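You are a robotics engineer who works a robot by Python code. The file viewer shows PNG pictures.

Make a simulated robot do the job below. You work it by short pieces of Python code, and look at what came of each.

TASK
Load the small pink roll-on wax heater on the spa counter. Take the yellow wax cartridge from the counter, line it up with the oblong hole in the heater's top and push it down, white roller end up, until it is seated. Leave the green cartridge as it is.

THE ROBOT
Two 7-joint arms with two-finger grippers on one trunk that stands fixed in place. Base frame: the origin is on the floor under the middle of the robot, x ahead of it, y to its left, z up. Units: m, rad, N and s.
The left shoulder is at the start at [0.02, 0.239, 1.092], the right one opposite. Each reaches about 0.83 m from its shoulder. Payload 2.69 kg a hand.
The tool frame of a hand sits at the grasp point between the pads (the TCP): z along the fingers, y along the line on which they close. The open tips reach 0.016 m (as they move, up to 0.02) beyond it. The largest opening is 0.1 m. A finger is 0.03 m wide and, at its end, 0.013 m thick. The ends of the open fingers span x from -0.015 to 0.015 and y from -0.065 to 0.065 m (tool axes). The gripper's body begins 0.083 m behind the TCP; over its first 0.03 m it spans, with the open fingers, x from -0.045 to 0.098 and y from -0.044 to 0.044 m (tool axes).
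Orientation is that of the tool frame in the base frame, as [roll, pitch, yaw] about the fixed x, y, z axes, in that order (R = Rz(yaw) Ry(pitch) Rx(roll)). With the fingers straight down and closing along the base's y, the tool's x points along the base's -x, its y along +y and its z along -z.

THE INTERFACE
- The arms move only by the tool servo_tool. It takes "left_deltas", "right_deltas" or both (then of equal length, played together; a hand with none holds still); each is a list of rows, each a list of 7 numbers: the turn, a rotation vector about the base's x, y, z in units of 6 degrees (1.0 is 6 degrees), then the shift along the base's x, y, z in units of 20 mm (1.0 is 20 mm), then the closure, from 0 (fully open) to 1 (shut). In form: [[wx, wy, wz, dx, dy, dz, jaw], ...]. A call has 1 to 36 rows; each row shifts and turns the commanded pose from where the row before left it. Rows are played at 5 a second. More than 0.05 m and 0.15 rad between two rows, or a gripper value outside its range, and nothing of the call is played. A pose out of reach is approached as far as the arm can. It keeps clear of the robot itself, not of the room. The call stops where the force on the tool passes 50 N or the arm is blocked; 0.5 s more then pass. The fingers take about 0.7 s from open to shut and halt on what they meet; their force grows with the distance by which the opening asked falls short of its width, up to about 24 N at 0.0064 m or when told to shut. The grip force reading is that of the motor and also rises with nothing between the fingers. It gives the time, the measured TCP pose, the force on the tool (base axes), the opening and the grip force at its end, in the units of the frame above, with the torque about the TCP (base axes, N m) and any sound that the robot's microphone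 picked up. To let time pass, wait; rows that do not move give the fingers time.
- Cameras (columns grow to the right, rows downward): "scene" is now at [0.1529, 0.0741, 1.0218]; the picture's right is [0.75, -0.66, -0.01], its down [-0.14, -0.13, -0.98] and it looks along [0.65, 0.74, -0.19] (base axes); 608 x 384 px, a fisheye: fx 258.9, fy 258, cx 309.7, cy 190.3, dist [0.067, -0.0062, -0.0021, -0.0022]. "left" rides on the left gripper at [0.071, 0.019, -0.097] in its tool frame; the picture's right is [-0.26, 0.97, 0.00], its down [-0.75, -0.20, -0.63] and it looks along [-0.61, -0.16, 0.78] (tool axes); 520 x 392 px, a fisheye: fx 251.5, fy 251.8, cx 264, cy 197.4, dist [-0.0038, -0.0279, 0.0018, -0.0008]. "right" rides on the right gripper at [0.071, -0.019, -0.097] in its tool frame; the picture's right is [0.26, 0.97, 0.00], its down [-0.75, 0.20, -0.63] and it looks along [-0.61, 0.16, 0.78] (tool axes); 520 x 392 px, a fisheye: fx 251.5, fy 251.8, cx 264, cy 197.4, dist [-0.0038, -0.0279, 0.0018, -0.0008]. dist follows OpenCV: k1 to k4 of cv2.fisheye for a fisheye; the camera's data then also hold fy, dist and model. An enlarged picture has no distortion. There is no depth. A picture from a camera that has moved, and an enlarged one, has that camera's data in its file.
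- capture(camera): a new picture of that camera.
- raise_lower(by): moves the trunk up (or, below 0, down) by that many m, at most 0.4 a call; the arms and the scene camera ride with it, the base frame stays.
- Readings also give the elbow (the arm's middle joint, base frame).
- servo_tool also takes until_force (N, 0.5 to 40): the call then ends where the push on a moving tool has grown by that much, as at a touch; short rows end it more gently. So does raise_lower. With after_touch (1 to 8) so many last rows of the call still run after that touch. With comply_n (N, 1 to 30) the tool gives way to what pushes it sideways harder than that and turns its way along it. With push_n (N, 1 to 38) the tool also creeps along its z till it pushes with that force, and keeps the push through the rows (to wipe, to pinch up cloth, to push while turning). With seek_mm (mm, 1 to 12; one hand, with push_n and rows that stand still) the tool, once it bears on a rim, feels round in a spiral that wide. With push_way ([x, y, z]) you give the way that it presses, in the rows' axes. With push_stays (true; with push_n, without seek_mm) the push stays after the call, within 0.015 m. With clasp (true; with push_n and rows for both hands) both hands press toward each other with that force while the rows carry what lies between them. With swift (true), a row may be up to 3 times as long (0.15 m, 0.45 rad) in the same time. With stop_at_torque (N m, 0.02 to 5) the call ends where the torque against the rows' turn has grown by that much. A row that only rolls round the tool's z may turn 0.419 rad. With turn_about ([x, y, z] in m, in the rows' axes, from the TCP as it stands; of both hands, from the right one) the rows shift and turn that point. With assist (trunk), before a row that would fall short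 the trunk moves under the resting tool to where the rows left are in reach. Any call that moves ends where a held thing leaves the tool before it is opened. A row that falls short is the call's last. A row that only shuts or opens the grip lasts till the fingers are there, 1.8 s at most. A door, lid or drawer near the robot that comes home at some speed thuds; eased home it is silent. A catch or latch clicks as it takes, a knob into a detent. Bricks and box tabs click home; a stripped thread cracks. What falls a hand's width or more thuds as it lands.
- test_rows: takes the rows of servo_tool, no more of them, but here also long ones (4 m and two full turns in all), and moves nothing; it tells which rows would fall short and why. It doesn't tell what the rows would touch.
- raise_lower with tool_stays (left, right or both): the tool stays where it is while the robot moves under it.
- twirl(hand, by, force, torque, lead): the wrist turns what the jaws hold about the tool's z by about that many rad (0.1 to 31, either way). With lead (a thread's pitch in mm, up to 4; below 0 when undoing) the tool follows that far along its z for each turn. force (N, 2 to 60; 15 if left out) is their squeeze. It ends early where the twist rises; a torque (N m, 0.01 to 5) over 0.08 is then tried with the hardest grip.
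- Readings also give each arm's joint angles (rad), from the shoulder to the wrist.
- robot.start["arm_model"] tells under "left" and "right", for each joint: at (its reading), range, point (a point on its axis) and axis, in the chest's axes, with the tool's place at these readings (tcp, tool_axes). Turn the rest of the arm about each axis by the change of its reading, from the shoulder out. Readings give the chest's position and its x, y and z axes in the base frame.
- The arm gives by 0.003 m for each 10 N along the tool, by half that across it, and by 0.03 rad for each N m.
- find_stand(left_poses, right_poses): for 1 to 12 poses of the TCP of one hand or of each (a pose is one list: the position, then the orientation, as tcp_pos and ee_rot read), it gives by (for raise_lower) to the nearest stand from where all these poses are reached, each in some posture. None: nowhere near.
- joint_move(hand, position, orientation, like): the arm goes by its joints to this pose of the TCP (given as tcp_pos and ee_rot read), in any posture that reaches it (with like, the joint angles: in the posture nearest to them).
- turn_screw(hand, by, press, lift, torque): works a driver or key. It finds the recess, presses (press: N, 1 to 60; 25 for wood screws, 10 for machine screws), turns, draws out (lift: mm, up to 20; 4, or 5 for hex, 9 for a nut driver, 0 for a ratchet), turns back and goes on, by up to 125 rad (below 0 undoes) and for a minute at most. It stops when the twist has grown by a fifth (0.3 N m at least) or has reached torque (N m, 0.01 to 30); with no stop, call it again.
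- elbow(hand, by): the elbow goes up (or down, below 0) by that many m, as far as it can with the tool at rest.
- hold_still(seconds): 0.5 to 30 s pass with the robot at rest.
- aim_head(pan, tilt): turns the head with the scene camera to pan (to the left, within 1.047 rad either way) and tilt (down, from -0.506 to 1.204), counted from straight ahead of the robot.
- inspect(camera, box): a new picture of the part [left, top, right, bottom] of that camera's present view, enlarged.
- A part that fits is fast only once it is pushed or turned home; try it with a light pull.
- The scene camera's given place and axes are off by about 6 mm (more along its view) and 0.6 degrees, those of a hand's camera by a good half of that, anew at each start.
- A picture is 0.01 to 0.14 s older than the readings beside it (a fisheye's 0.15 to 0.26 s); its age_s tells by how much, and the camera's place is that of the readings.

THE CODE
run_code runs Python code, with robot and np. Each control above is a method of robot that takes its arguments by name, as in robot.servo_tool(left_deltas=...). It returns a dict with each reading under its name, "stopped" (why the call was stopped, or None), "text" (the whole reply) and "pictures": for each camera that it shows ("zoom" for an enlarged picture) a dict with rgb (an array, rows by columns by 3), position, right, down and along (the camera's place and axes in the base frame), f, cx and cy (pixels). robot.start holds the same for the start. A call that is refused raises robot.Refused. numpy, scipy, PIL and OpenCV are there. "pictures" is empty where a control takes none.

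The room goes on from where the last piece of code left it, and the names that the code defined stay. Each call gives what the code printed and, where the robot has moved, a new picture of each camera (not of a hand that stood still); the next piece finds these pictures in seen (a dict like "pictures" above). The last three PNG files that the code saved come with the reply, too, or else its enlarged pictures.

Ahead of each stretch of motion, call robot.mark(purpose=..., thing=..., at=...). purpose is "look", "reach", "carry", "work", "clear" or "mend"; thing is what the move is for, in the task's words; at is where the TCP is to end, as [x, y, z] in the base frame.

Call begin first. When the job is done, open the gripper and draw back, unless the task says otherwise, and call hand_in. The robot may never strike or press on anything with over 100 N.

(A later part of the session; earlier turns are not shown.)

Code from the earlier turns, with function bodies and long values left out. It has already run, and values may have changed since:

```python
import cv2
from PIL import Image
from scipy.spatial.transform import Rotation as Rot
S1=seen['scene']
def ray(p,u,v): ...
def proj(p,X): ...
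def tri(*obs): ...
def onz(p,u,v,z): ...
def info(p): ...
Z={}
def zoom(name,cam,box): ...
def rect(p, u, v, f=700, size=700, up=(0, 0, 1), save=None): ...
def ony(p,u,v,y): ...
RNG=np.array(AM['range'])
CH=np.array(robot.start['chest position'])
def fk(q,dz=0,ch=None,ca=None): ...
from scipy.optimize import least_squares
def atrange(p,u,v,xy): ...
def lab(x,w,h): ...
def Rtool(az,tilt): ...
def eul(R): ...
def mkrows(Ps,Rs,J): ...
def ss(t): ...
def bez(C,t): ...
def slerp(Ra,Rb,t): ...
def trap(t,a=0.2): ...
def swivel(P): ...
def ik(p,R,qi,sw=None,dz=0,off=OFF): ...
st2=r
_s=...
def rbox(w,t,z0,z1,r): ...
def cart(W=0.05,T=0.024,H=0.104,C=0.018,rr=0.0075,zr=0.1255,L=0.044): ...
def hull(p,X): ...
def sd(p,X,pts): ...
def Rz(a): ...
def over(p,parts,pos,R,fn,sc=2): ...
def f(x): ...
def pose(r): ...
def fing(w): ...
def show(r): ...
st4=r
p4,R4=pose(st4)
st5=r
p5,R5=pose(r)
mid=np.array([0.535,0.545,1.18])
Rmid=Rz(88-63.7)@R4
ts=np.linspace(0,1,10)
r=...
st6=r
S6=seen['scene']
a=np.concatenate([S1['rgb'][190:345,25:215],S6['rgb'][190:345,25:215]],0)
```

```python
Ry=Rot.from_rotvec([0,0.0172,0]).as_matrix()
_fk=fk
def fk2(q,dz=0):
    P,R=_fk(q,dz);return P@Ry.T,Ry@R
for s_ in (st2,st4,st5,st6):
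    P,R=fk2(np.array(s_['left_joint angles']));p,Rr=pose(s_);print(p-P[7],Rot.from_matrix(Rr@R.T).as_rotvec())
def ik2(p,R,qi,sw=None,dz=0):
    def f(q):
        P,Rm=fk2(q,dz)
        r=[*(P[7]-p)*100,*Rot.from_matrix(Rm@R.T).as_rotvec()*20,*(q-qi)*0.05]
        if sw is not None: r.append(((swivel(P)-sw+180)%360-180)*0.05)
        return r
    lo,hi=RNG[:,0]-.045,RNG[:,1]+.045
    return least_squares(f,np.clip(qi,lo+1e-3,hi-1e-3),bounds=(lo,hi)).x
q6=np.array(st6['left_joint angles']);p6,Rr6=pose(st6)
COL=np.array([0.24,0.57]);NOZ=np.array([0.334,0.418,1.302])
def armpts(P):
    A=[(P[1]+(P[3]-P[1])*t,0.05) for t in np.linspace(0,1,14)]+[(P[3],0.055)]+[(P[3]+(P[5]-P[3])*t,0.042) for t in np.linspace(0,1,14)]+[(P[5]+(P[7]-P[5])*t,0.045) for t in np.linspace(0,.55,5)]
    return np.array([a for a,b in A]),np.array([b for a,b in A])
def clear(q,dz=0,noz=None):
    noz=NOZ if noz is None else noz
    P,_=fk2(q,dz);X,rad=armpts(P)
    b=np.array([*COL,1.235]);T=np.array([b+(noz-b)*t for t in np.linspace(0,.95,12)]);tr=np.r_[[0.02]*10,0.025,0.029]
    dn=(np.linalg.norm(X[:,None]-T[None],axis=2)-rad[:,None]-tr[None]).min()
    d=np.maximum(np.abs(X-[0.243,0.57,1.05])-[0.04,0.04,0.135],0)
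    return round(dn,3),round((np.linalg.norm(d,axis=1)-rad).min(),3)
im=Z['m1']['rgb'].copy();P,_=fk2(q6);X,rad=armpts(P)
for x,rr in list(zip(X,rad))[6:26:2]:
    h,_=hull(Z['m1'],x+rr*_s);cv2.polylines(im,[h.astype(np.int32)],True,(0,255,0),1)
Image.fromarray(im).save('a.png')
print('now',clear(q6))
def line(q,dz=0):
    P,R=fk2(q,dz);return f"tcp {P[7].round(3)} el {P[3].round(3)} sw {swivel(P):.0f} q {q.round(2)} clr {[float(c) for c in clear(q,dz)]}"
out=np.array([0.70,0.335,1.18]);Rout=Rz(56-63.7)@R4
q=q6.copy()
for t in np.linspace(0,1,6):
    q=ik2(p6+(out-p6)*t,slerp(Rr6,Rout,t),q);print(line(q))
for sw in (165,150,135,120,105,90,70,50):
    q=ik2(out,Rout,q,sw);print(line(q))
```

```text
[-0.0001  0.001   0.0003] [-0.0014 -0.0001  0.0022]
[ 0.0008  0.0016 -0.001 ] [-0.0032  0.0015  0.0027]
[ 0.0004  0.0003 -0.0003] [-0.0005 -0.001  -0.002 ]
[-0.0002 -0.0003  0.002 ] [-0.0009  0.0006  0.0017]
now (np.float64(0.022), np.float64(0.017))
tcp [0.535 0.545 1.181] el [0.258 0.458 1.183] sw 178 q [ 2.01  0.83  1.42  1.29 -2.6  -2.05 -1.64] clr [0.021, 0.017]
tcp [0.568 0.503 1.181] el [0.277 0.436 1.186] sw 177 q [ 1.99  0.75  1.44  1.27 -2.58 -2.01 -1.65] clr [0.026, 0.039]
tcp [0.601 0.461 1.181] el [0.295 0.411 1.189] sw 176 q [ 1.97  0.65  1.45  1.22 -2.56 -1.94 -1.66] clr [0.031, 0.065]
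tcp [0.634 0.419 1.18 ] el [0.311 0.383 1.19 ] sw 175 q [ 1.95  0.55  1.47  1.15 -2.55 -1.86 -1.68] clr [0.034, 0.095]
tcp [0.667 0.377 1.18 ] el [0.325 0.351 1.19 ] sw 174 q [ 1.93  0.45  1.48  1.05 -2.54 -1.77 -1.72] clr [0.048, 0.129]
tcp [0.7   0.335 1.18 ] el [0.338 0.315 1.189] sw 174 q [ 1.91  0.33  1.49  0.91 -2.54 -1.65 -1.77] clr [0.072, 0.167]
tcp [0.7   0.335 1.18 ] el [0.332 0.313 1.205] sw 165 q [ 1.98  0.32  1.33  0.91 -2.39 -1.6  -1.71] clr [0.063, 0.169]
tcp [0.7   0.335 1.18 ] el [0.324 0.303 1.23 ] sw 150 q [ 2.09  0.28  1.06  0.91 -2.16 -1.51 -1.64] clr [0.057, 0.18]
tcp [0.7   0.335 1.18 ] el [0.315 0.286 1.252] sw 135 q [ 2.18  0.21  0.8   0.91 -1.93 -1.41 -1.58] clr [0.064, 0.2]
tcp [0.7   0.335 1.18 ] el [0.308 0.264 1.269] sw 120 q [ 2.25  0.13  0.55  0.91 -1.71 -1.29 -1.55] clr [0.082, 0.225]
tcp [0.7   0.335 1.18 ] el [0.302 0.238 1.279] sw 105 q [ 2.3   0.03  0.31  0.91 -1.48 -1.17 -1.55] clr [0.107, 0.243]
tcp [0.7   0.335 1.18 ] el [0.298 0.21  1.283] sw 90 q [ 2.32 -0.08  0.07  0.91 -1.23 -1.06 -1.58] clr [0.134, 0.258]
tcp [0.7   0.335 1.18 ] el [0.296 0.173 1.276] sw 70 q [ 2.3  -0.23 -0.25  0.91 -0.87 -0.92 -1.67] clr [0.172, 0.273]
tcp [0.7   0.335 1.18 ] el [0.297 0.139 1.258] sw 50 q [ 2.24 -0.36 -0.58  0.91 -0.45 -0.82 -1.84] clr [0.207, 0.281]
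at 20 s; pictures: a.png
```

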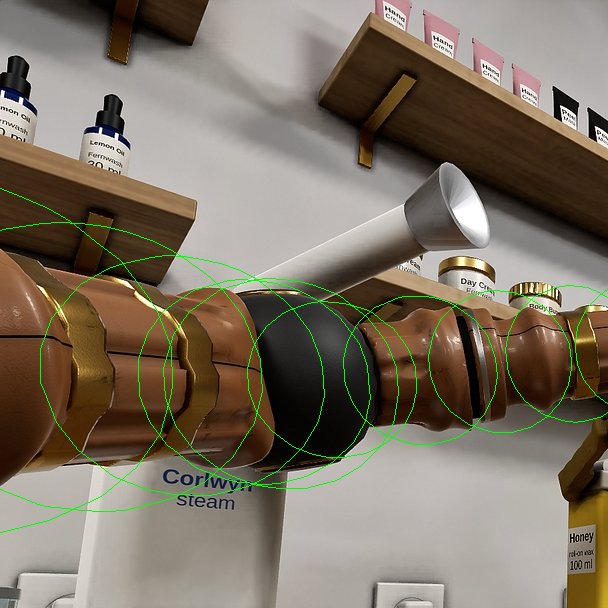

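```python
out=np.array([0.695,0.345,1.15]);Rout=Rz(57-63.7)@R4
ts=np.linspace(0,1,15)
Ps=[bez([p6,p6+[0.07,-0.10,-0.03],out],ss(t)) for t in ts];Rs=[slerp(Rr6,Rout,ss(t)) for t in ts]
q=q6.copy();m=[]
for p,R in zip(Ps,Rs):
    q=ik2(p,R,q);m.append(clear(q))
print(np.array(m).T)
rows=mkrows(Ps,Rs,1.0);tt=robot.test_rows(left_deltas=rows)['text'];print(tt)
if 'every row' in tt and np.min(m)>0.014:
    robot.mark(purpose='mend',thing='yellow wax cartridge: free the elbow from the steamer',at=[float(v) for v in out])
    r=robot.servo_tool(left_deltas=rows);show(r);st7=r;print(line(np.array(r['left_joint angles'])))
```

```text
[[0.021 0.021 0.023 0.025 0.027 0.031 0.036 0.04  0.042 0.045 0.051 0.058
  0.064 0.069 0.071]
 [0.017 0.018 0.021 0.026 0.033 0.042 0.053 0.066 0.081 0.096 0.112 0.126
  0.138 0.146 0.149]]
every row is in reach
stopped None
time: 23.2
left_tcp_pos: [0.6958, 0.346, 1.1489]
left_ee_rot: [-3.132, -1.181, 0.985]
left_force: [0.9, 0.1, -1.4]
left_ft_torque: [0.0, -0.02, 0.02]
left_width: 0.024
left_grasp_force: 24.1
left_joint angles: [2.044, 0.344, 1.1, 1.012, -2.232, -1.552, -1.567]
left_elbow: [0.3047, 0.3247, 1.2236]
left joints allow a turn about the tool's z of: [1.396, -4.887]
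the left forearm leant on something, up to 19 N
trunk travel left (down, up): [-0.319, 0.371]
chest position: [0.0195, 0.0004, 1.0921]
chest axes: [[0.9998, 0.0, -0.0173], [0.0, 1.0, 0.0], [0.0173, 0.0, 0.9998]]
head pan, tilt: [0.801, -0.201]
swivel 153.23073359615026 wrist [0.5703 0.1862 1.2384]
tcp [0.694 0.344 1.149] el [0.325 0.322 1.216] sw 153 q [ 2.04  0.34  1.1   1.01 -2.23 -1.55 -1.57] clr [0.048, 0.159]
at 23 s; pictures: scene, left
```

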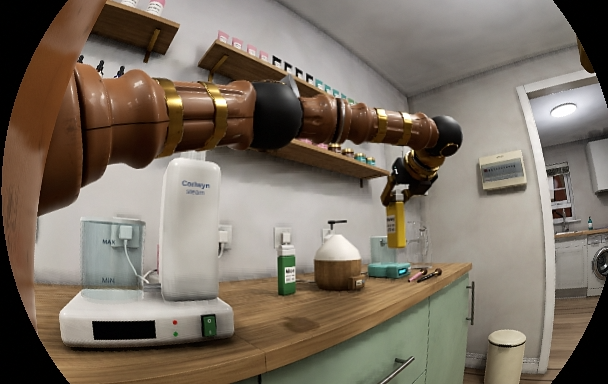

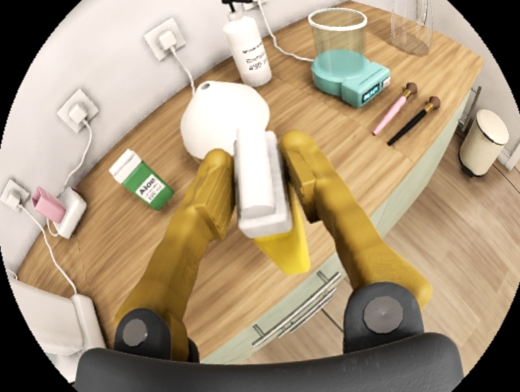

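```python
S7=robot.capture(camera='scene')['pictures']['scene'];L7=seen['left']
R7=robot.capture(camera='right')['pictures']['right']
a=np.concatenate([S1['rgb'][140:355,25:265],S7['rgb'][140:355,25:265]],1)
Image.fromarray(cv2.resize(a,None,fx=4,fy=4,interpolation=cv2.INTER_CUBIC)).save('a.png')
zoom('n1','scene',[160,50,330,190]);Image.fromarray(Z['n1']['rgb']).save('b.png')
zoom('n2','right',[470,90,520,200]);zoom('n3','left',[10,265,110,370])
Image.fromarray(np.concatenate([Z['n2']['rgb'],Z['n3']['rgb']],1)).save('c.png')
```

```text
at 23 s; pictures: a.png, b.png, c.png
```

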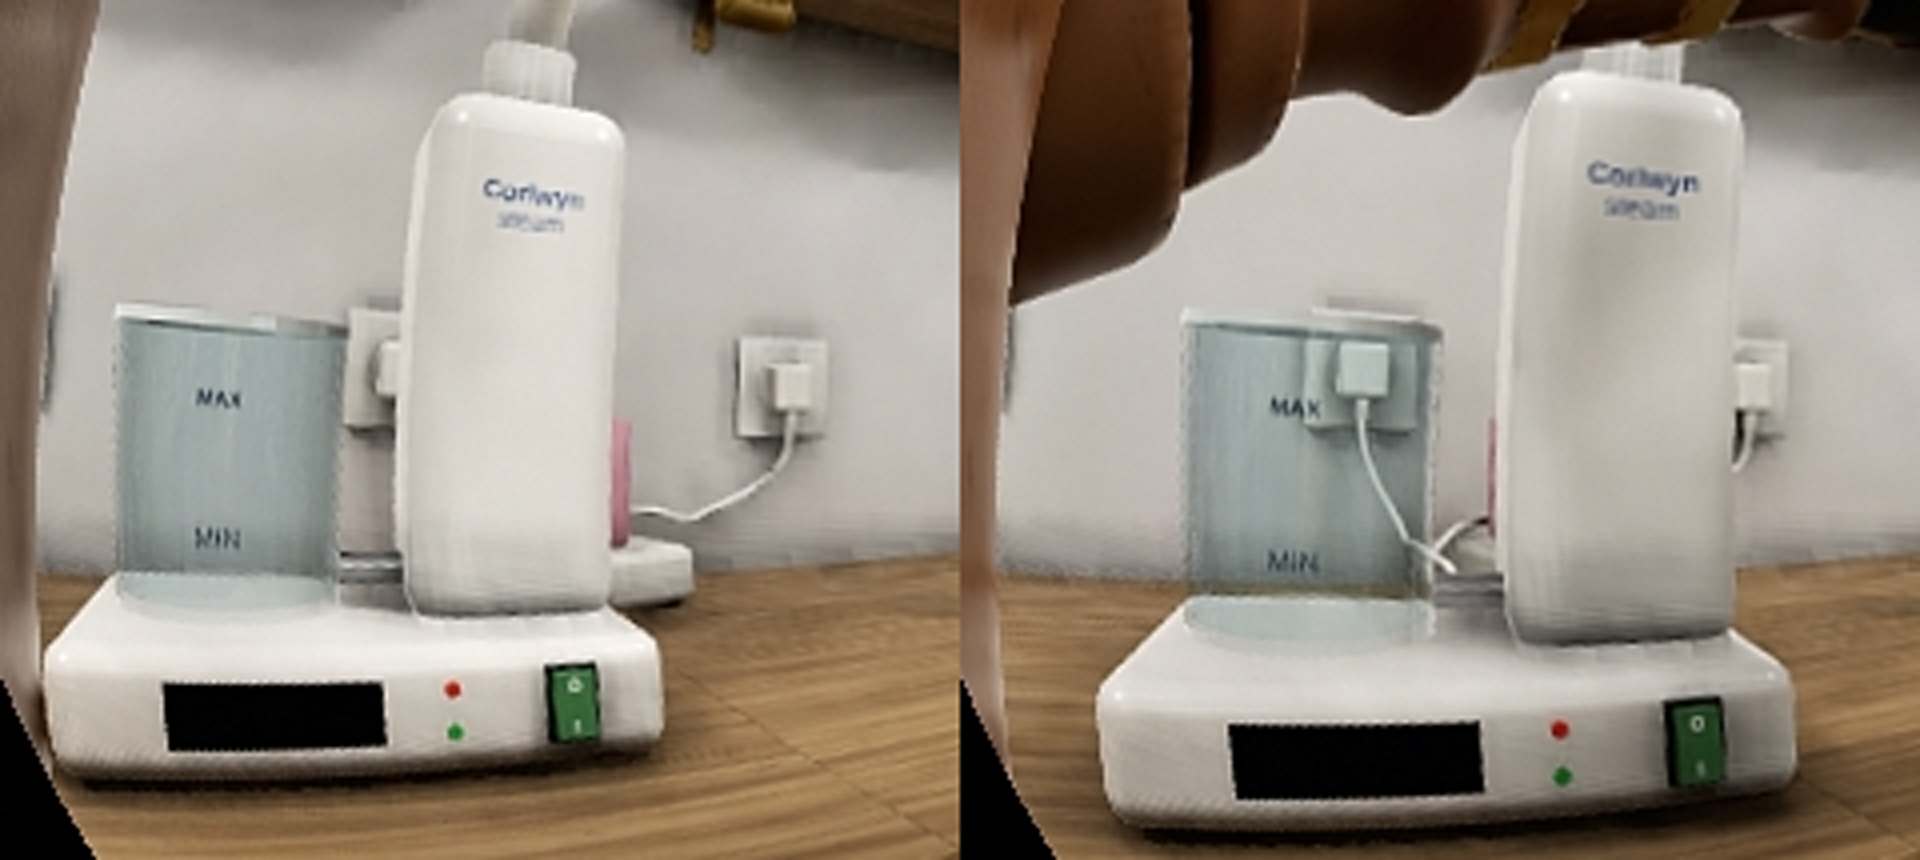

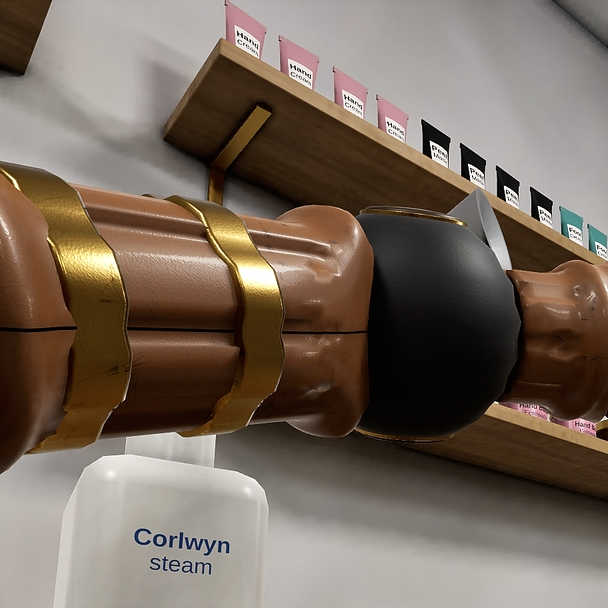

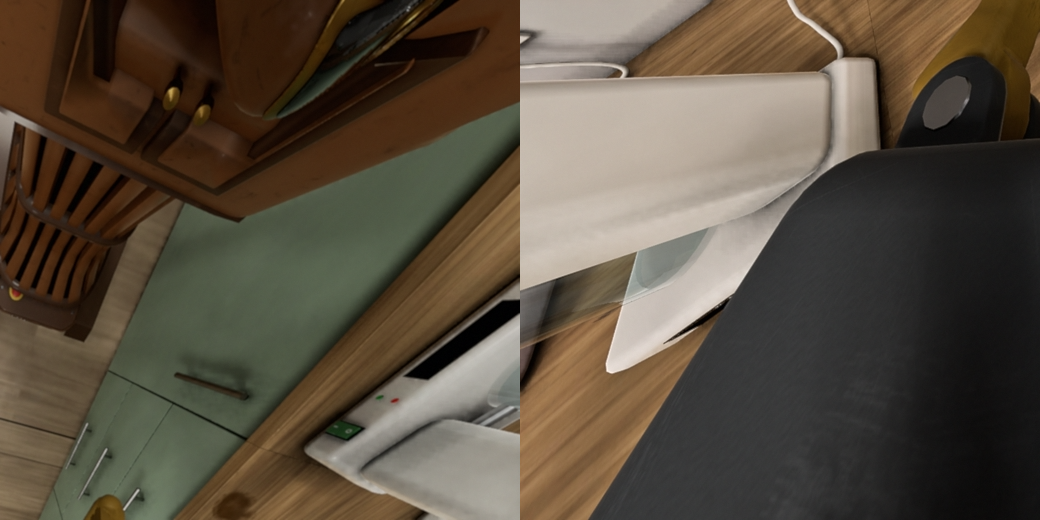

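```python
def px(u,v): return 25+(u%960+.5)/4-.5,140+(v+.5)/4-.5
old=dict(red=((453,690),(436,331)),green=((456,732),(420,329)),sw=((573,703),(386,367)),dTR=((383,681),(470,305)),dBR=((387,745),(448,305)))
new=dict(red=((1559,729),(395,400)),green=((1563,776),(380,397)),sw=((1696,743),(344,431)),dTR=((1479,722),(428,379)),dBR=((1485,793),(405,375)))
FO={};FN={}
for k in old:
    FO[k]=tri((S1,*px(*old[k][0])),(Z['r2'],*old[k][1]))[0];FN[k]=tri((S7,*px(*new[k][0])),(Z['n2'],*new[k][1]))[0]
    print(k,FO[k],FN[k],FN[k]-FO[k])
for nm,a,b,z in [('dBR',(387,745),(1485,793),0.923),('dBL',(168,752),(1236,800),0.923),('dTR',(383,681),(1479,722),0.946),('dTL',(164,684),(1229,725),0.946),('sw',(573,703),(1696,743),0.9355)]:
    A=onz(S1,*px(*a),z);B=onz(S7,*px(*b),z);print(nm,A,B,B-A)
for y in (0.49,0.5,0.51,0.52): print('collar',ony(Z['n1'],170,452,y))
for z in (1.32,1.33,1.34): print('nozzle top',onz(Z['n1'],479,189,z),onz(Z['m1'],445,162,z))
```

```text
red [0.2029 0.4819 0.9433] [0.2399 0.4079 0.9463] [ 0.0371 -0.074   0.003 ]
green [0.2027 0.4814 0.9273] [0.2401 0.4082 0.9302] [ 0.0374 -0.0732  0.0029]
sw [0.2496 0.4836 0.9344] [0.2855 0.4021 0.9374] [ 0.0359 -0.0815  0.003 ]
dTR [0.1763 0.477  0.9493] [0.2143 0.4108 0.9503] [ 0.0379 -0.0662  0.001 ]
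dBR [0.1756 0.4871 0.923 ] [0.2139 0.4114 0.9269] [ 0.0383 -0.0757  0.0039]
dBR [0.1768 0.4833 0.923 ] [0.2162 0.419  0.923 ] [ 0.0394 -0.0643  0.    ]
dBL [0.0959 0.4807 0.923 ] [0.1356 0.429  0.923 ] [ 0.0397 -0.0518  0.    ]
dTR [0.1774 0.4886 0.946 ] [0.2169 0.4241 0.946 ] [ 0.0395 -0.0645  0.    ]
dTL [0.0962 0.486  0.946 ] [0.1357 0.4342 0.946 ] [ 0.0395 -0.0517  0.    ]
sw [0.2488 0.4792 0.9355] [0.2875 0.4064 0.9355] [ 0.0387 -0.0728  0.    ]
collar [0.2854 0.49   1.1949]
collar [0.2886 0.5    1.1981]
collar [0.2918 0.51   1.2013]
collar [0.2949 0.52   1.2046]
nozzle top [0.3774 0.3403 1.32  ] [0.317  0.4126 1.32  ]
nozzle top [0.386  0.3508 1.33  ] [0.3234 0.4259 1.33  ]
nozzle top [0.3947 0.3613 1.34  ] [0.3297 0.4392 1.34  ]
at 23 s; pictures: none, as the robot has not moved
```

```python
pr=np.array(st7['right_tcp_pos']);Rr=Rot.from_euler('xyz',st7['right_ee_rot']).as_matrix();print(pr,st7['right_joint angles'],st7['right_elbow'])
for az in (90,100,110):
  for tl in (22,35):
    A=np.array([0.28,0.41,0.938]);Ra=Rtool(az,tl);Rb=Rtool(az+9,tl)
    Ps=[pr,np.array([0.36,0.2,1.02]),A-[0,0.05,-0.01],A,A+[-0.02,0.037,0],A+[-0.04,0.075,0]]
    Rs=[Rr,slerp(Rr,Ra,.8),Ra,Ra,slerp(Ra,Rb,.5),Rb]
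    print(az,tl,robot.test_rows(right_deltas=mkrows(Ps,Rs,0))['text'])
zoom('b1','scene',[150,280,245,355]);zoom('b2','scene',[50,275,150,355]);zoom('b3','right',[495,120,520,170])
```

```text
[ 0.3627 -0.0711  1.1802] [2.332, 0.407, 1.562, 1.627, 2.281, 1.803, -1.84] [0.2407, -0.3411, 1.3017]
90 22 right hand would fall short: row 3, 4, 5 (row 3: the arm would meet the robot's body; short by 0.031 m and 0.0 rad; no clear posture reaches the last pose from here; with assist the robot looks for a place from which the rows are in reach)
90 35 right hand would fall short: row 2, 3, 4, 5 (row 2: the arm would meet the robot's body; short by 0.009 m and 0.017 rad; no clear posture reaches the last pose from here; with assist the robot looks for a place from which the rows are in reach)
100 22 right hand would fall short: row 3, 4, 5 (row 3: the arm would meet the robot's body; short by 0.034 m and 0.0 rad; no clear posture reaches the last pose from here; with assist the robot looks for a place from which the rows are in reach)
100 35 right hand would fall short: row 2, 3, 4, 5 (row 2: the arm would meet the robot's body; short by 0.012 m and 0.017 rad; no clear posture reaches the last pose from here; with assist the robot looks for a place from which the rows are in reach)
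110 22 right hand would fall short: row 3, 4, 5 (row 3: the arm would meet the robot's body; short by 0.041 m and 0.0 rad; no clear posture reaches the last pose from here; with assist the robot looks for a place from which the rows are in reach)
110 35 right hand would fall short: row 2, 3, 4, 5 (row 2: the arm would meet the robot's body; short by 0.021 m and 0.035 rad; no clear posture reaches the last pose from here; with assist the robot looks for a place from which the rows are in reach)
at 23 s; pictures: scene, 070_zoom.png, 071_zoom.png, 072_zoom.png
```

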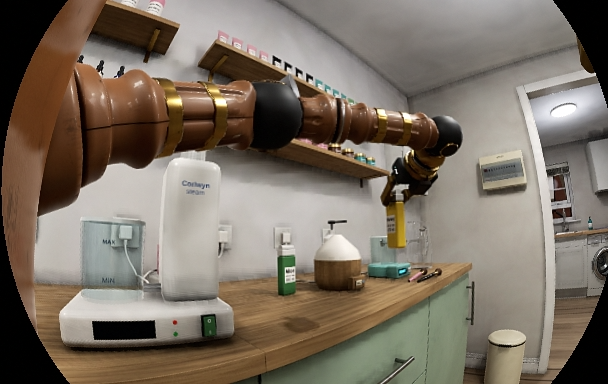

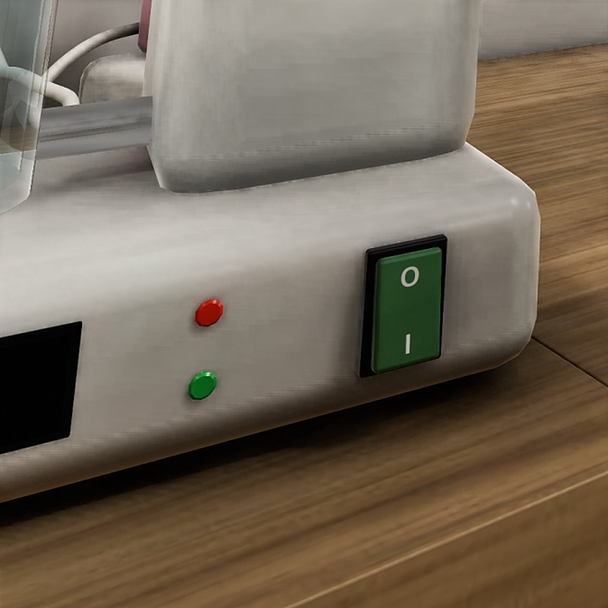

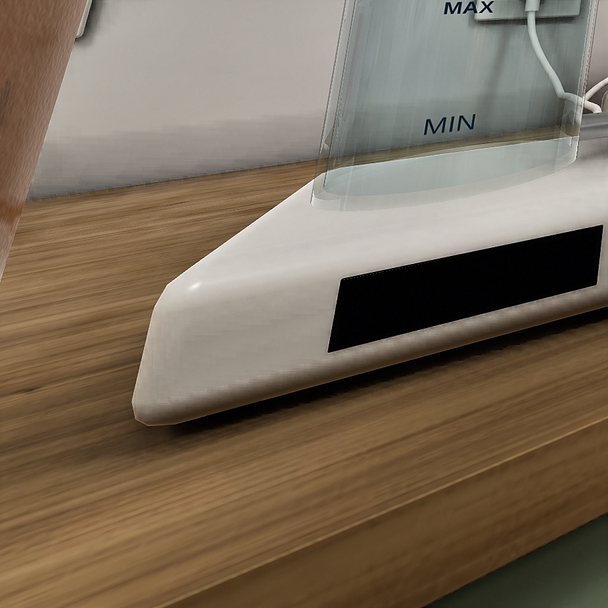

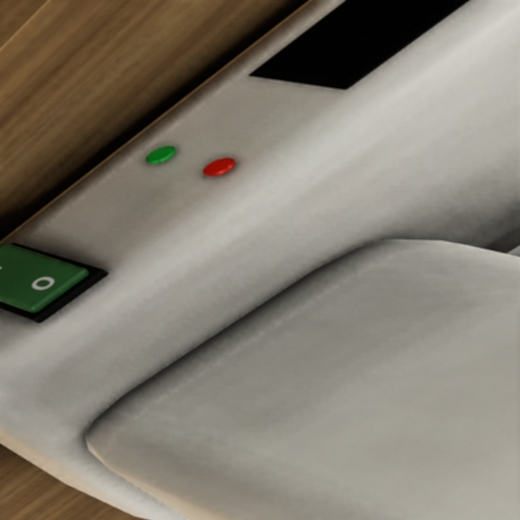

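```python
robot.mark(purpose='mend',thing='yellow wax cartridge: set it down to free the hand for the steamer',at=[0.705,0.405,1.026])
r=robot.raise_lower(by=-0.09);show(r);st8=r
def DZ(r): return r['chest position'][2]-CH[2]
def Q(r): return np.array(r['left_joint angles'])
zoom('n4','scene',[160,10,330,170])
```

```text
stopped None
time: 25.0
left_tcp_pos: [0.695, 0.3459, 1.0599]
left_ee_rot: [-3.131, -1.183, 0.983]
left_force: [-0.9, -0.1, 0.1]
left_ft_torque: [0.0, 0.02, -0.02]
left_width: 0.024
left_grasp_force: 23.5
left_joint angles: [2.023, 0.347, 1.143, 1.0, -2.269, -1.564, -1.587]
left_elbow: [0.3072, 0.3234, 1.1278]
trunk travel left (down, up): [-0.229, 0.461]
chest position: [0.0181, -0.0012, 1.0021]
chest axes: [[0.9998, 0.0, -0.0175], [0.0, 1.0, -0.0001], [0.0175, 0.0001, 0.9998]]
head pan, tilt: [0.801, -0.201]
swivel 155.56763620249433 wrist [0.5704 0.1845 1.1485]
at 25 s; pictures: scene, right, left, 075_zoom.png
```

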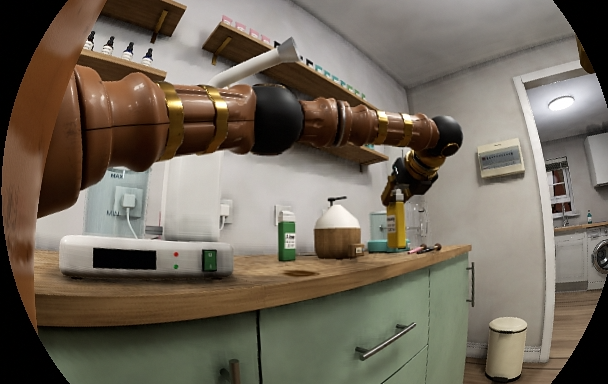

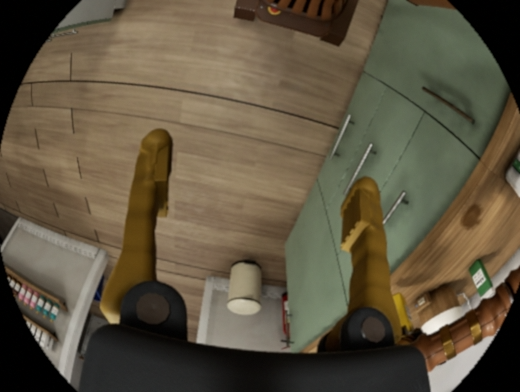

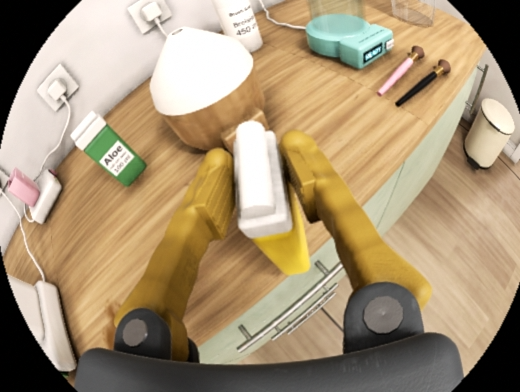

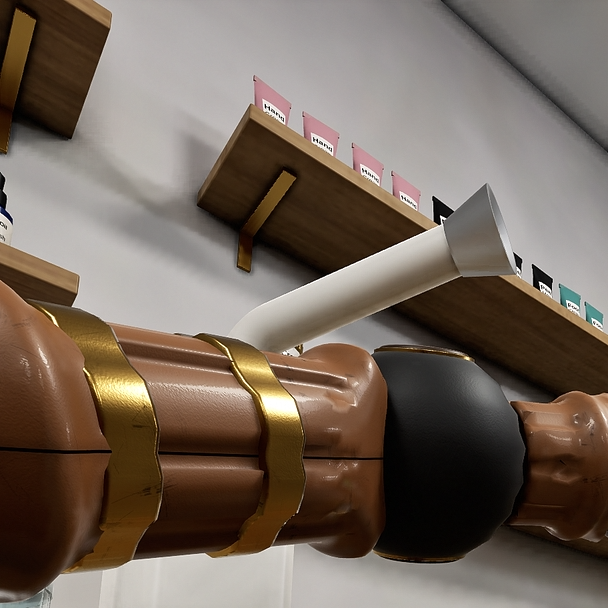

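```python
print(tri((Z['n4'],488,183),(Z['n1'],479,189)))
for z in (1.295,1.302,1.31): print(onz(Z['n4'],502,229,z),onz(Z['n4'],451,251,z-0.012))
NOZ=onz(Z['n4'],502,229,1.302);COL=np.array([0.291,0.497])
def clear(q,dz=0,noz=None,col=None):
    noz=NOZ if noz is None else noz;col=COL if col is None else col
    P,R=fk2(q,dz);X,rad=armpts(P)
    X=np.vstack([X,P[7]+R@[0.078,0.02,-0.112]]);rad=np.r_[rad,0.03]
    b=np.array([*col,1.235]);T=np.array([b+(noz-b)*t for t in np.linspace(0,.95,12)]);tr=np.r_[[0.02]*10,0.025,0.029]
    dn=(np.linalg.norm(X[:,None]-T[None],axis=2)-rad[:,None]-tr[None]).min()
    d=np.maximum(np.abs(X-[*col,1.05])-[0.043,0.04,0.135],0)
    d2=np.maximum(np.abs(X-[col[0]-0.115,col[1]+0.005,1.0])-[0.055,0.055,0.095],0)
    return round(dn,3),round((np.linalg.norm(d,axis=1)-rad).min(),3),round((np.linalg.norm(d2,axis=1)-rad).min(),3)
dz=DZ(st8);q8=Q(st8);p8,R8=pose(st8)
dn=np.array([0.70,0.405,1.026]);Rdn=Rz(-2)@R4
for nm,p,R in (('here',p8,R8),('down',dn,Rdn)):
    q=q8.copy()
    for sw in (155,135,115,90,60):
        q=ik2(p,R,q,sw,dz);print(nm,line(q,dz))
# does min-norm predict the elbow?
q=Q(st2)
for a,b in ((st2,st4),(st4,st5)):
    (pa,Ra),(pb,Rb)=pose(a),pose(b)
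    for t in np.linspace(0,1,12): q=ik2(pa+(pb-pa)*t,slerp(Ra,Rb,t),q)
    print(q.round(2),Q(b))
for t in np.linspace(0,1,12): q=ik2(pb+(mid-pb)*t,slerp(Rb,Rmid,t),q)
print(q.round(2),[2.478, -0.045, -0.461, 1.297, -0.977, -1.016, -1.422])
```

```text
(array([0.3875, 0.3518, 1.3312]), [0.0005393757447643235, 0.0005393757447642309])
[0.3908 0.342  1.295 ] [0.3711 0.3649 1.283 ]
[0.3959 0.3479 1.302 ] [0.376  0.3715 1.29  ]
[0.4018 0.3547 1.31  ] [0.3816 0.3792 1.298 ]
here tcp [0.695 0.346 1.06 ] el [0.326 0.323 1.123] sw 155 q [ 2.03  0.35  1.13  1.   -2.26 -1.55 -1.58] clr [0.102, 0.079, 0.097]
here tcp [0.695 0.346 1.06 ] el [0.315 0.299 1.157] sw 135 q [ 2.16  0.25  0.78  1.   -1.96 -1.41 -1.49] clr [0.086, 0.103, 0.115]
here tcp [0.695 0.346 1.06 ] el [0.306 0.265 1.18 ] sw 115 q [ 2.26  0.12  0.45  1.   -1.67 -1.24 -1.45] clr [0.087, 0.137, 0.143]
here tcp [0.695 0.346 1.06 ] el [0.299 0.214 1.191] sw 90 q [ 2.31 -0.07  0.06  1.   -1.28 -1.03 -1.47] clr [0.116, 0.187, 0.165]
here tcp [0.695 0.346 1.06 ] el [0.297 0.153 1.176] sw 60 q [ 2.26 -0.3  -0.41  1.   -0.72 -0.81 -1.65] clr [0.164, 0.224, 0.174]
down tcp [0.7   0.405 1.026] el [0.329 0.339 1.101] sw 155 q [ 1.96  0.4   1.09  0.92 -2.29 -1.5  -1.56] clr [0.113, 0.063, 0.085]
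down tcp [0.7   0.405 1.026] el [0.323 0.317 1.132] sw 135 q [ 2.09  0.31  0.74  0.92 -1.99 -1.37 -1.48] clr [0.097, 0.085, 0.101]
down tcp [0.7   0.405 1.026] el [0.319 0.285 1.154] sw 115 q [ 2.17  0.18  0.4   0.92 -1.69 -1.21 -1.43] clr [0.092, 0.117, 0.126]
down tcp [0.7   0.405 1.026] el [0.317 0.238 1.164] sw 90 q [ 2.2  -0.    0.    0.92 -1.3  -1.01 -1.45] clr [0.109, 0.164, 0.159]
down tcp [0.7   0.405 1.026] el [0.32  0.183 1.15 ] sw 60 q [ 2.15 -0.22 -0.48  0.92 -0.73 -0.81 -1.61] clr [0.155, 0.205, 0.171]
[ 1.98 -0.11 -0.32  0.81 -1.01 -0.87 -1.4 ] [ 1.983 -0.117 -0.332  0.826 -1.004 -0.866 -1.391]
[ 2.31 -0.12 -0.29  0.94 -0.93 -1.06 -1.59] [ 2.307 -0.124 -0.302  0.937 -0.913 -1.054 -1.592]
[ 2.48 -0.05 -0.46  1.3  -0.97 -1.01 -1.43] [2.478, -0.045, -0.461, 1.297, -0.977, -1.016, -1.422]
at 25 s; pictures: none, as the robot has not moved
```

```python
r=robot.elbow(hand='left',by=0.09);show(r)
p,R=pose(r)
if r['stopped'] is None and 'leant' not in r['text']:
    ts=np.linspace(0,1,8);a=dn+[0,0,0.005]
    r=robot.servo_tool(left_deltas=mkrows([bez([p,a+[0,0,0.03],a],ss(t)) for t in ts],[slerp(R,Rdn,ss(t)) for t in ts],1.0));show(r)
    r=robot.servo_tool(left_deltas=[[0,0,0,0,0,-0.07,1.0]]*5,until_force=2.5);show(r)
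st9=r
zoom('sy9','scene',[350,190,415,265])
```

```text
stopped None
time: 26.8
left_tcp_pos: [0.6942, 0.346, 1.059]
left_ee_rot: [-3.129, -1.183, 0.983]
left_force: [0.2, -0.7, -1.2]
left_ft_torque: [0.0, -0.01, 0.01]
left_width: 0.024
left_grasp_force: 23.5
left_joint angles: [2.288, 0.045, 0.29, 1.0, -1.513, -1.152, -1.449]
left_elbow: [0.2821, 0.2456, 1.1921]
left hand out of reach, approached as far as the arm can: row 1
trunk travel left (down, up): [-0.229, 0.461]
chest position: [0.0181, -0.0011, 1.002]
chest axes: [[0.9998, 0.0, -0.0175], [0.0, 1.0, -0.0001], [0.0175, 0.0001, 0.9998]]
head pan, tilt: [0.801, -0.201]
swivel 104.62790164127499 wrist [0.5707 0.1851 1.1476]
stopped None
time: 28.9
left_tcp_pos: [0.6994, 0.4047, 1.0309]
left_ee_rot: [-3.127, -1.183, 1.063]
left_force: [-0.8, -0.5, -1.5]
left_ft_torque: [0.01, 0.0, -0.01]
left_width: 0.024
left_grasp_force: 23.9
left_joint angles: [2.199, 0.099, 0.22, 0.913, -1.513, -1.126, -1.443]
left_elbow: [0.2986, 0.2626, 1.1683]
left joints allow a turn about the tool's z of: [1.396, -4.538]
trunk travel left (down, up): [-0.229, 0.461]
chest position: [0.0181, -0.0012, 1.002]
chest axes: [[0.9998, 0.0, -0.0175], [0.0, 1.0, -0.0001], [0.0175, 0.0001, 0.9998]]
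head pan, tilt: [0.801, -0.201]
swivel 103.80106666914115 wrist [0.5902 0.236  1.1191]
stopped stopped in row 5 (left hand): the force on the tool changed by as much as was asked; the commanded pose now lies on the row's line, as far along as the tool got
time: 30.6
left_tcp_pos: [0.7, 0.4047, 1.0251]
left_ee_rot: [-3.133, -1.185, 1.069]
left_force: [-0.2, 0.2, -0.3]
left_ft_torque: [-0.04, -0.03, 0.03]
left_width: 0.024
left_grasp_force: 23.7
left_joint angles: [2.196, 0.098, 0.215, 0.92, -1.513, -1.119, -1.431]
left_elbow: [0.2976, 0.2658, 1.1643]
left joints allow a turn about the tool's z of: [1.396, -4.538]
trunk travel left (down, up): [-0.228, 0.462]
chest position: [0.018, -0.0012, 1.002]
chest axes: [[0.9998, 0.0, -0.0174], [0.0, 1.0, 0.0], [0.0174, 0.0, 0.9998]]
head pan, tilt: [0.801, -0.201]
stopped in row 5 (left hand): the force on the tool changed by as much as was asked; the commanded pose now lies on the row's line, as far along as the tool got
swivel 103.51667355849453 wrist [0.5901 0.2363 1.1152]
at 31 s; pictures: scene, left, 080_zoom.png
```

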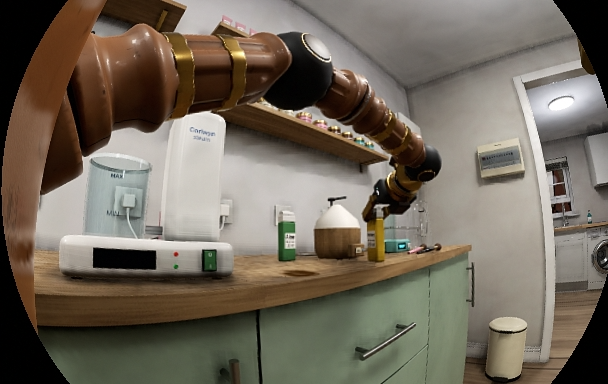

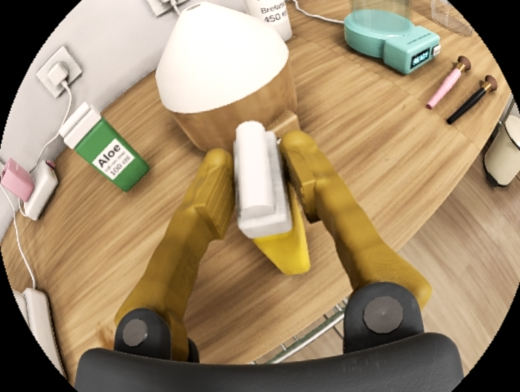

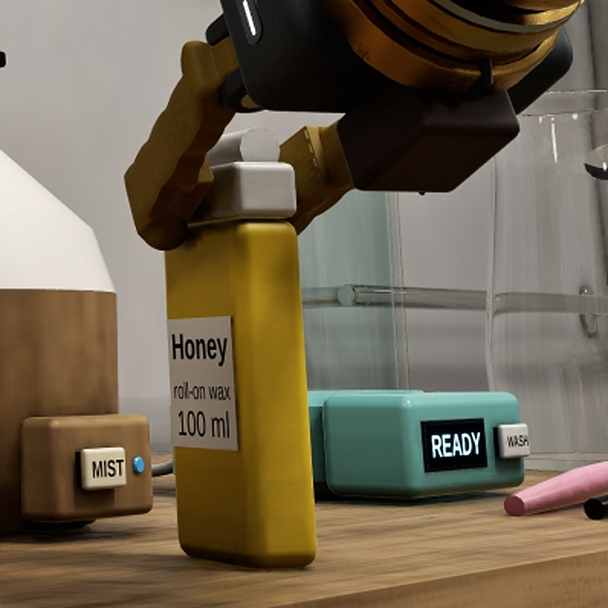

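```python
p9,R9=pose(st9);q9=Q(st9);dz=DZ(st9)
back=p9-0.065*R9[:,2]
Rp=Rtool(111,24);A0=np.array([0.286,0.420,0.938]);prep=A0+np.array([0.035,-0.055,0.02])
def sim(Ps,Rs,q,dz,every=4,**k):
    for i,(p,R) in enumerate(zip(Ps,Rs)):
        q=ik2(p,R,q,None,dz)
        if i%every==0 or i==len(Ps)-1: print(i,line(q,dz))
    return q
ts=np.linspace(0,1,6)
qb=sim([p9+(back-p9)*t for t in ts],[R9]*6,q9,dz,9)
ts=np.linspace(0,1,21)
qe=sim([bez([back,back+[-0.05,-0.04,0],prep+[0.08,-0.05,0.04],prep],t) for t in ts],[slerp(R9,Rp,t) for t in ts],qb,dz)
for sw in (80,70):
    qt=ik2(prep,Rp,qe,sw,dz);print('joint path to',sw)
    for t in np.linspace(0,1,7): print(line(qb+(qt-qb)*t,dz))
```

```text
0 tcp [0.7   0.405 1.025] el [0.318 0.264 1.161] sw 103 q [ 2.19  0.1   0.21  0.92 -1.52 -1.12 -1.42] clr [0.097, 0.138, 0.142]
5 tcp [0.672 0.352 1.05 ] el [0.296 0.24  1.196] sw 102 q [ 2.32  0.03  0.24  1.09 -1.48 -1.2  -1.35] clr [0.097, 0.162, 0.158]
0 tcp [0.672 0.352 1.05 ] el [0.296 0.24  1.196] sw 102 q [ 2.32  0.03  0.24  1.09 -1.48 -1.2  -1.35] clr [0.097, 0.162, 0.158]
4 tcp [0.624 0.333 1.044] el [0.286 0.222 1.209] sw 99 q [ 2.37 -0.03  0.25  1.19 -1.4  -1.37 -1.23] clr [0.108, 0.181, 0.164]
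8 tcp [0.55  0.325 1.029] el [0.261 0.215 1.235] sw 97 q [ 2.48 -0.05  0.25  1.44 -1.29 -1.49 -1.02] clr [0.118, 0.19, 0.166]
12 tcp [0.465 0.327 1.008] el [0.234 0.214 1.258] sw 96 q [ 2.59 -0.05  0.26  1.71 -1.17 -1.56 -0.8 ] clr [0.131, 0.195, 0.167]
16 tcp [0.383 0.341 0.983] el [0.214 0.221 1.273] sw 95 q [ 2.67 -0.03  0.24  1.96 -1.05 -1.56 -0.6 ] clr [0.14, 0.165, 0.166]
20 tcp [0.321 0.365 0.958] el [0.209 0.236 1.276] sw 95 q [ 2.69  0.01  0.17  2.12 -0.98 -1.52 -0.45] clr [0.135, 0.124, 0.156]
joint path to 80
tcp [0.672 0.352 1.05 ] el [0.296 0.24  1.196] sw 102 q [ 2.32  0.03  0.24  1.09 -1.48 -1.2  -1.35] clr [0.097, 0.162, 0.158]
tcp [0.632 0.34  1.021] el [0.283 0.229 1.212] sw 98 q [ 2.38 -0.01  0.21  1.26 -1.38 -1.22 -1.23] clr [0.103, 0.175, 0.162]
tcp [0.584 0.336 0.996] el [0.269 0.217 1.227] sw 94 q [ 2.45 -0.05  0.17  1.43 -1.27 -1.25 -1.1 ] clr [0.114, 0.187, 0.166]
tcp [0.527 0.34  0.976] el [0.253 0.206 1.241] sw 91 q [ 2.52 -0.09  0.14  1.6  -1.16 -1.27 -0.97] clr [0.127, 0.198, 0.169]
tcp [0.464 0.348 0.964] el [0.236 0.194 1.253] sw 87 q [ 2.58 -0.13  0.1   1.77 -1.06 -1.29 -0.84] clr [0.144, 0.185, 0.172]
tcp [0.394 0.357 0.958] el [0.219 0.183 1.264] sw 83 q [ 2.65 -0.17  0.06  1.94 -0.95 -1.32 -0.72] clr [0.157, 0.151, 0.174]
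tcp [0.321 0.365 0.958] el [0.2   0.171 1.273] sw 80 q [ 2.71 -0.21  0.03  2.12 -0.84 -1.34 -0.59] clr [0.17, 0.124, 0.156]
joint path to 70
tcp [0.672 0.352 1.05 ] el [0.296 0.24  1.196] sw 102 q [ 2.32  0.03  0.24  1.09 -1.48 -1.2  -1.35] clr [0.097, 0.162, 0.158]
tcp [0.634 0.333 1.019] el [0.283 0.221 1.212] sw 96 q [ 2.38 -0.04  0.19  1.26 -1.36 -1.2  -1.25] clr [0.109, 0.182, 0.164]
tcp [0.586 0.327 0.993] el [0.268 0.202 1.226] sw 91 q [ 2.45 -0.1   0.14  1.43 -1.23 -1.21 -1.14] clr [0.125, 0.199, 0.169]
tcp [0.53  0.331 0.974] el [0.252 0.184 1.238] sw 86 q [ 2.51 -0.16  0.09  1.6  -1.11 -1.21 -1.03] clr [0.145, 0.214, 0.173]
tcp [0.466 0.342 0.962] el [0.234 0.165 1.248] sw 80 q [ 2.58 -0.23  0.04  1.77 -0.98 -1.22 -0.92] clr [0.165, 0.191, 0.175]
tcp [0.396 0.355 0.957] el [0.215 0.147 1.256] sw 75 q [ 2.64 -0.29 -0.02  1.94 -0.86 -1.22 -0.81] clr [0.176, 0.154, 0.175]
tcp [0.321 0.365 0.958] el [0.196 0.129 1.262] sw 70 q [ 2.71 -0.35 -0.07  2.12 -0.73 -1.23 -0.71] clr [0.172, 0.124, 0.156]
at 31 s; pictures: none, as the robot has not moved
```

```python
back=p9-0.075*R9[:,2]
t1=np.linspace(0,1,6);t2=np.linspace(0,1,21)[1:]
Ps=[p9,p9]+[p9+(back-p9)*t**1.4 for t in t1]+[bez([back,back+[-0.05,-0.05,0.01],prep+[0.08,-0.05,0.04],prep],np.sin(t*np.pi/2)) for t in t2]
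Rs=[R9]*8+[slerp(R9,Rp,ss(t)) for t in t2]
J=[1,0.65,0.3]+[0.3]*5+[0.3*(1-ss(t*2)) for t in t2]
rows=mkrows(Ps,Rs,J);tt=robot.test_rows(left_deltas=rows)['text'];print(tt)
if 'every row' in tt:
    robot.mark(purpose='mend',thing='steamer: push it back to its place',at=[float(v) for v in prep])
    r=robot.servo_tool(left_deltas=rows);show(r);st10=r;print(line(Q(r),DZ(r)))
    zoom('c1','left',[140,60,380,280]);zoom('c2','scene',[150,200,290,300])
```

```text
every row is in reach
stopped None
time: 37.0
left_tcp_pos: [0.3212, 0.3639, 0.9593]
left_ee_rot: [-3.14, -1.159, 1.932]
left_force: [0.1, -0.5, 0.5]
left_ft_torque: [-0.02, -0.02, 0.01]
left_width: 0.0999
left_grasp_force: 0.0
left_joint angles: [2.697, -0.016, 0.155, 2.115, -0.965, -1.51, -0.464]
left_elbow: [0.1817, 0.2282, 1.279]
left joints allow a turn about the tool's z of: [2.618, -1.396]
trunk travel left (down, up): [-0.228, 0.462]
chest position: [0.018, -0.0012, 1.0023]
chest axes: [[0.9998, 0.0, -0.0174], [0.0, 1.0, 0.0], [0.0174, 0.0, 0.9998]]
head pan, tilt: [0.801, -0.201]
swivel 93.02249020714578 wrist [0.3693 0.1882 1.0496]
tcp [0.321 0.364 0.961] el [0.207 0.229 1.278] sw 93 q [ 2.7  -0.02  0.16  2.12 -0.96 -1.51 -0.46] clr [0.139, 0.125, 0.157]
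at 37 s; pictures: scene, left, 084_zoom.png, 085_zoom.png
```

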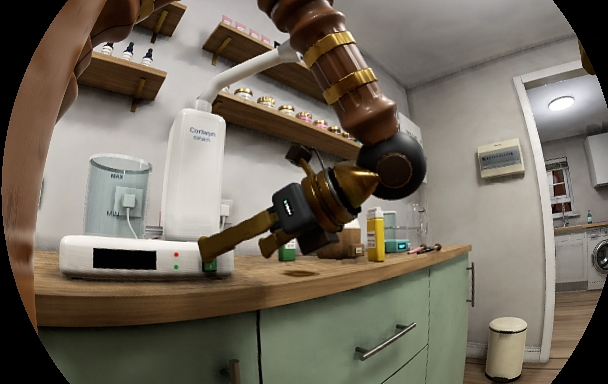

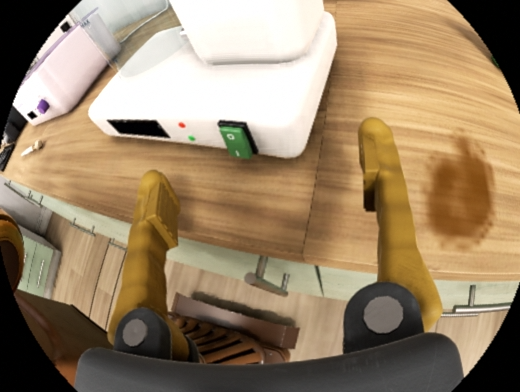

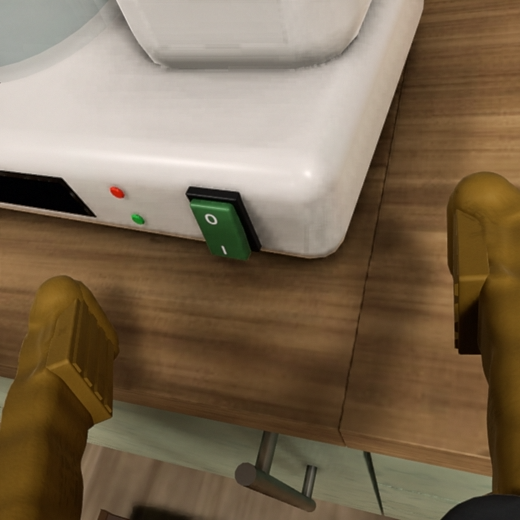

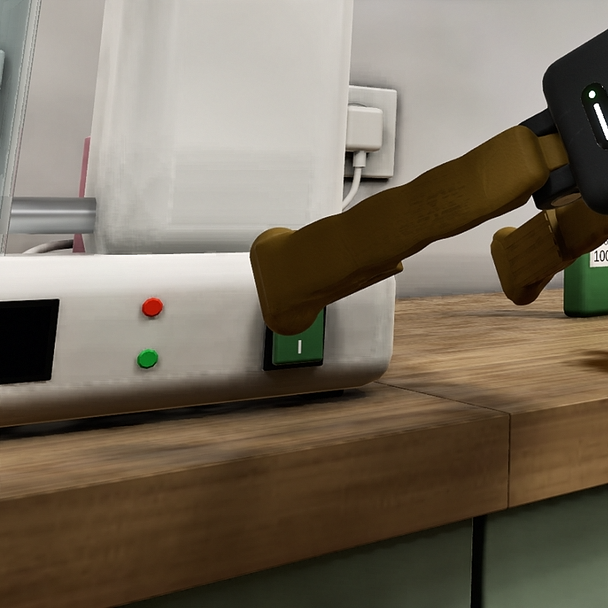

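```python
c1,c2=Z['c1'],Z['c2'];L10=seen['left'];S10=seen['scene']
for nm,a,b,c in [('red',(117,192),(152,307),(209,312)),('green',(138,219),(148,358),(203,385)),('dTR',(62,178),(60,299),(81,321)),('dBR',(97,217),(51,380),(69,436)),('swBL',(205,243),(262,370),(360,377))]:
    print(nm,tri((c1,*a),(c2,*b)),tri((c2,*b),(Z['b1'],*c))[0])
print('front bottom',onz(c1,0,208,0.917),onz(c1,190,238,0.917),onz(c1,290,255,0.917),onz(L10,110,135,0.917))
print('right bottom',onz(c1,345,235,0.919),onz(c1,380,135,0.919),onz(c1,405,65,0.919))
print('seam',onz(c1,341,432,0.911),onz(c1,380,205,0.911),onz(c1,398,100,0.911))
p10,R10=pose(st10)
print('tip L',R10.T@(tri((c1,62,290),(c2,268,243))[0]-p10),'tip R',R10.T@(tri((c1,484,195),(c2,505,240))[0]-p10))
```

```text
red (array([0.2419, 0.4126, 0.9478]), [0.003727544436600905, 0.0037275444366007835]) [0.242  0.4084 0.9451]
green (array([0.242 , 0.4126, 0.9315]), [0.0036027282121272554, 0.0036027282121270827]) [0.2418 0.4067 0.9294]
dTR (array([0.2165, 0.4153, 0.952 ]), [0.003817488547643918, 0.0038174885476438846]) [0.2166 0.4124 0.949 ]
dBR (array([0.2163, 0.4155, 0.9275]), [0.0036772484270871236, 0.003677248427086872]) [0.2165 0.4115 0.9251]
swBL (array([0.2749, 0.4059, 0.9253]), [0.004849632290610828, 0.0048496322906106705]) [0.2762 0.4007 0.9226]
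front bottom [0.1324 0.429  0.917 ] [0.2559 0.4176 0.917 ] [0.3047 0.4125 0.917 ] [0.0901 0.4344 0.917 ]
right bottom [0.3259 0.4227 0.919 ] [0.3315 0.4783 0.919 ] [0.3365 0.5249 0.919 ]
seam [0.3379 0.346  0.911 ] [0.3363 0.4455 0.911 ] [0.3352 0.5108 0.911 ]
tip L [ 0.0142 -0.0608  0.0129] tip R [0.0124 0.061  0.0139]
at 37 s; pictures: none, as the robot has not moved
```

```python
A=np.array([0.2874,0.4265,0.939]);Ra=Rtool(116,24);D=np.array([-0.041,0.075,0])
a0=A+[0.006,-0.006,0]
ts=np.linspace(0,1,8)
robot.mark(purpose='mend',thing='steamer: push it back to its place',at=[float(v) for v in A+D])
r=robot.servo_tool(left_deltas=mkrows([bez([p10,a0+[0.012,-0.02,0],a0],ss(t)) for t in ts],[slerp(R10,Ra,ss(t)) for t in ts],0.0));show(r)
if r['stopped'] is None and np.linalg.norm(r['left_force'])<4:
    p,R=pose(r);tt=np.linspace(0,0.5,10)
    r=robot.servo_tool(left_deltas=mkrows([p,(p+A)/2]+[A+D*t for t in tt],[R,R]+[Rz(8.5*t)@Ra for t in tt],0.0),until_force=35);show(r)
st11=r
```

```text
stopped None
time: 38.8
left_tcp_pos: [0.2964, 0.4184, 0.939]
left_ee_rot: [3.141, -1.146, 2.013]
left_force: [6.9, -5.1, -1.1]
left_ft_torque: [0.01, 0.06, -0.4]
left_width: 0.0999
left_grasp_force: 0.2
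left_joint angles: [2.686, 0.077, 0.005, 2.185, -1.058, -1.426, -0.415]
left_elbow: [0.1861, 0.2608, 1.2782]
left joints allow a turn about the tool's z of: [2.793, -1.92]
trunk travel left (down, up): [-0.228, 0.462]
chest position: [0.0185, -0.0016, 1.0021]
chest axes: [[0.9998, 0.0, -0.018], [0.0, 1.0, 0.0004], [0.018, -0.0004, 0.9998]]
head pan, tilt: [0.801, -0.201]
swivel 94.08617279577543 wrist [0.3569 0.2491 1.0317]
at 39 s; pictures: scene, left
```

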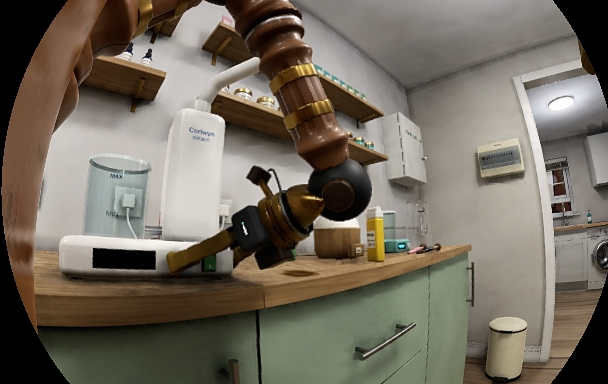

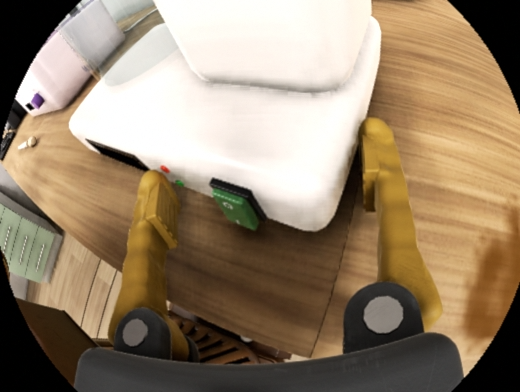

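```python
zoom('c3','left',[120,140,220,230]);zoom('c4','scene',[150,235,225,290])
p11,R11=pose(st11)
print(onz(seen['left'],164,168,0.947), p11+R11@[0.012,-0.061,0.013],p11+R11@[0.012,0.061,0.013])
```

```text
[0.2373 0.4149 0.947 ] [0.2341 0.4075 0.9446] [0.3444 0.4597 0.9446]
at 39 s; pictures: 089_zoom.png, 090_zoom.png
```

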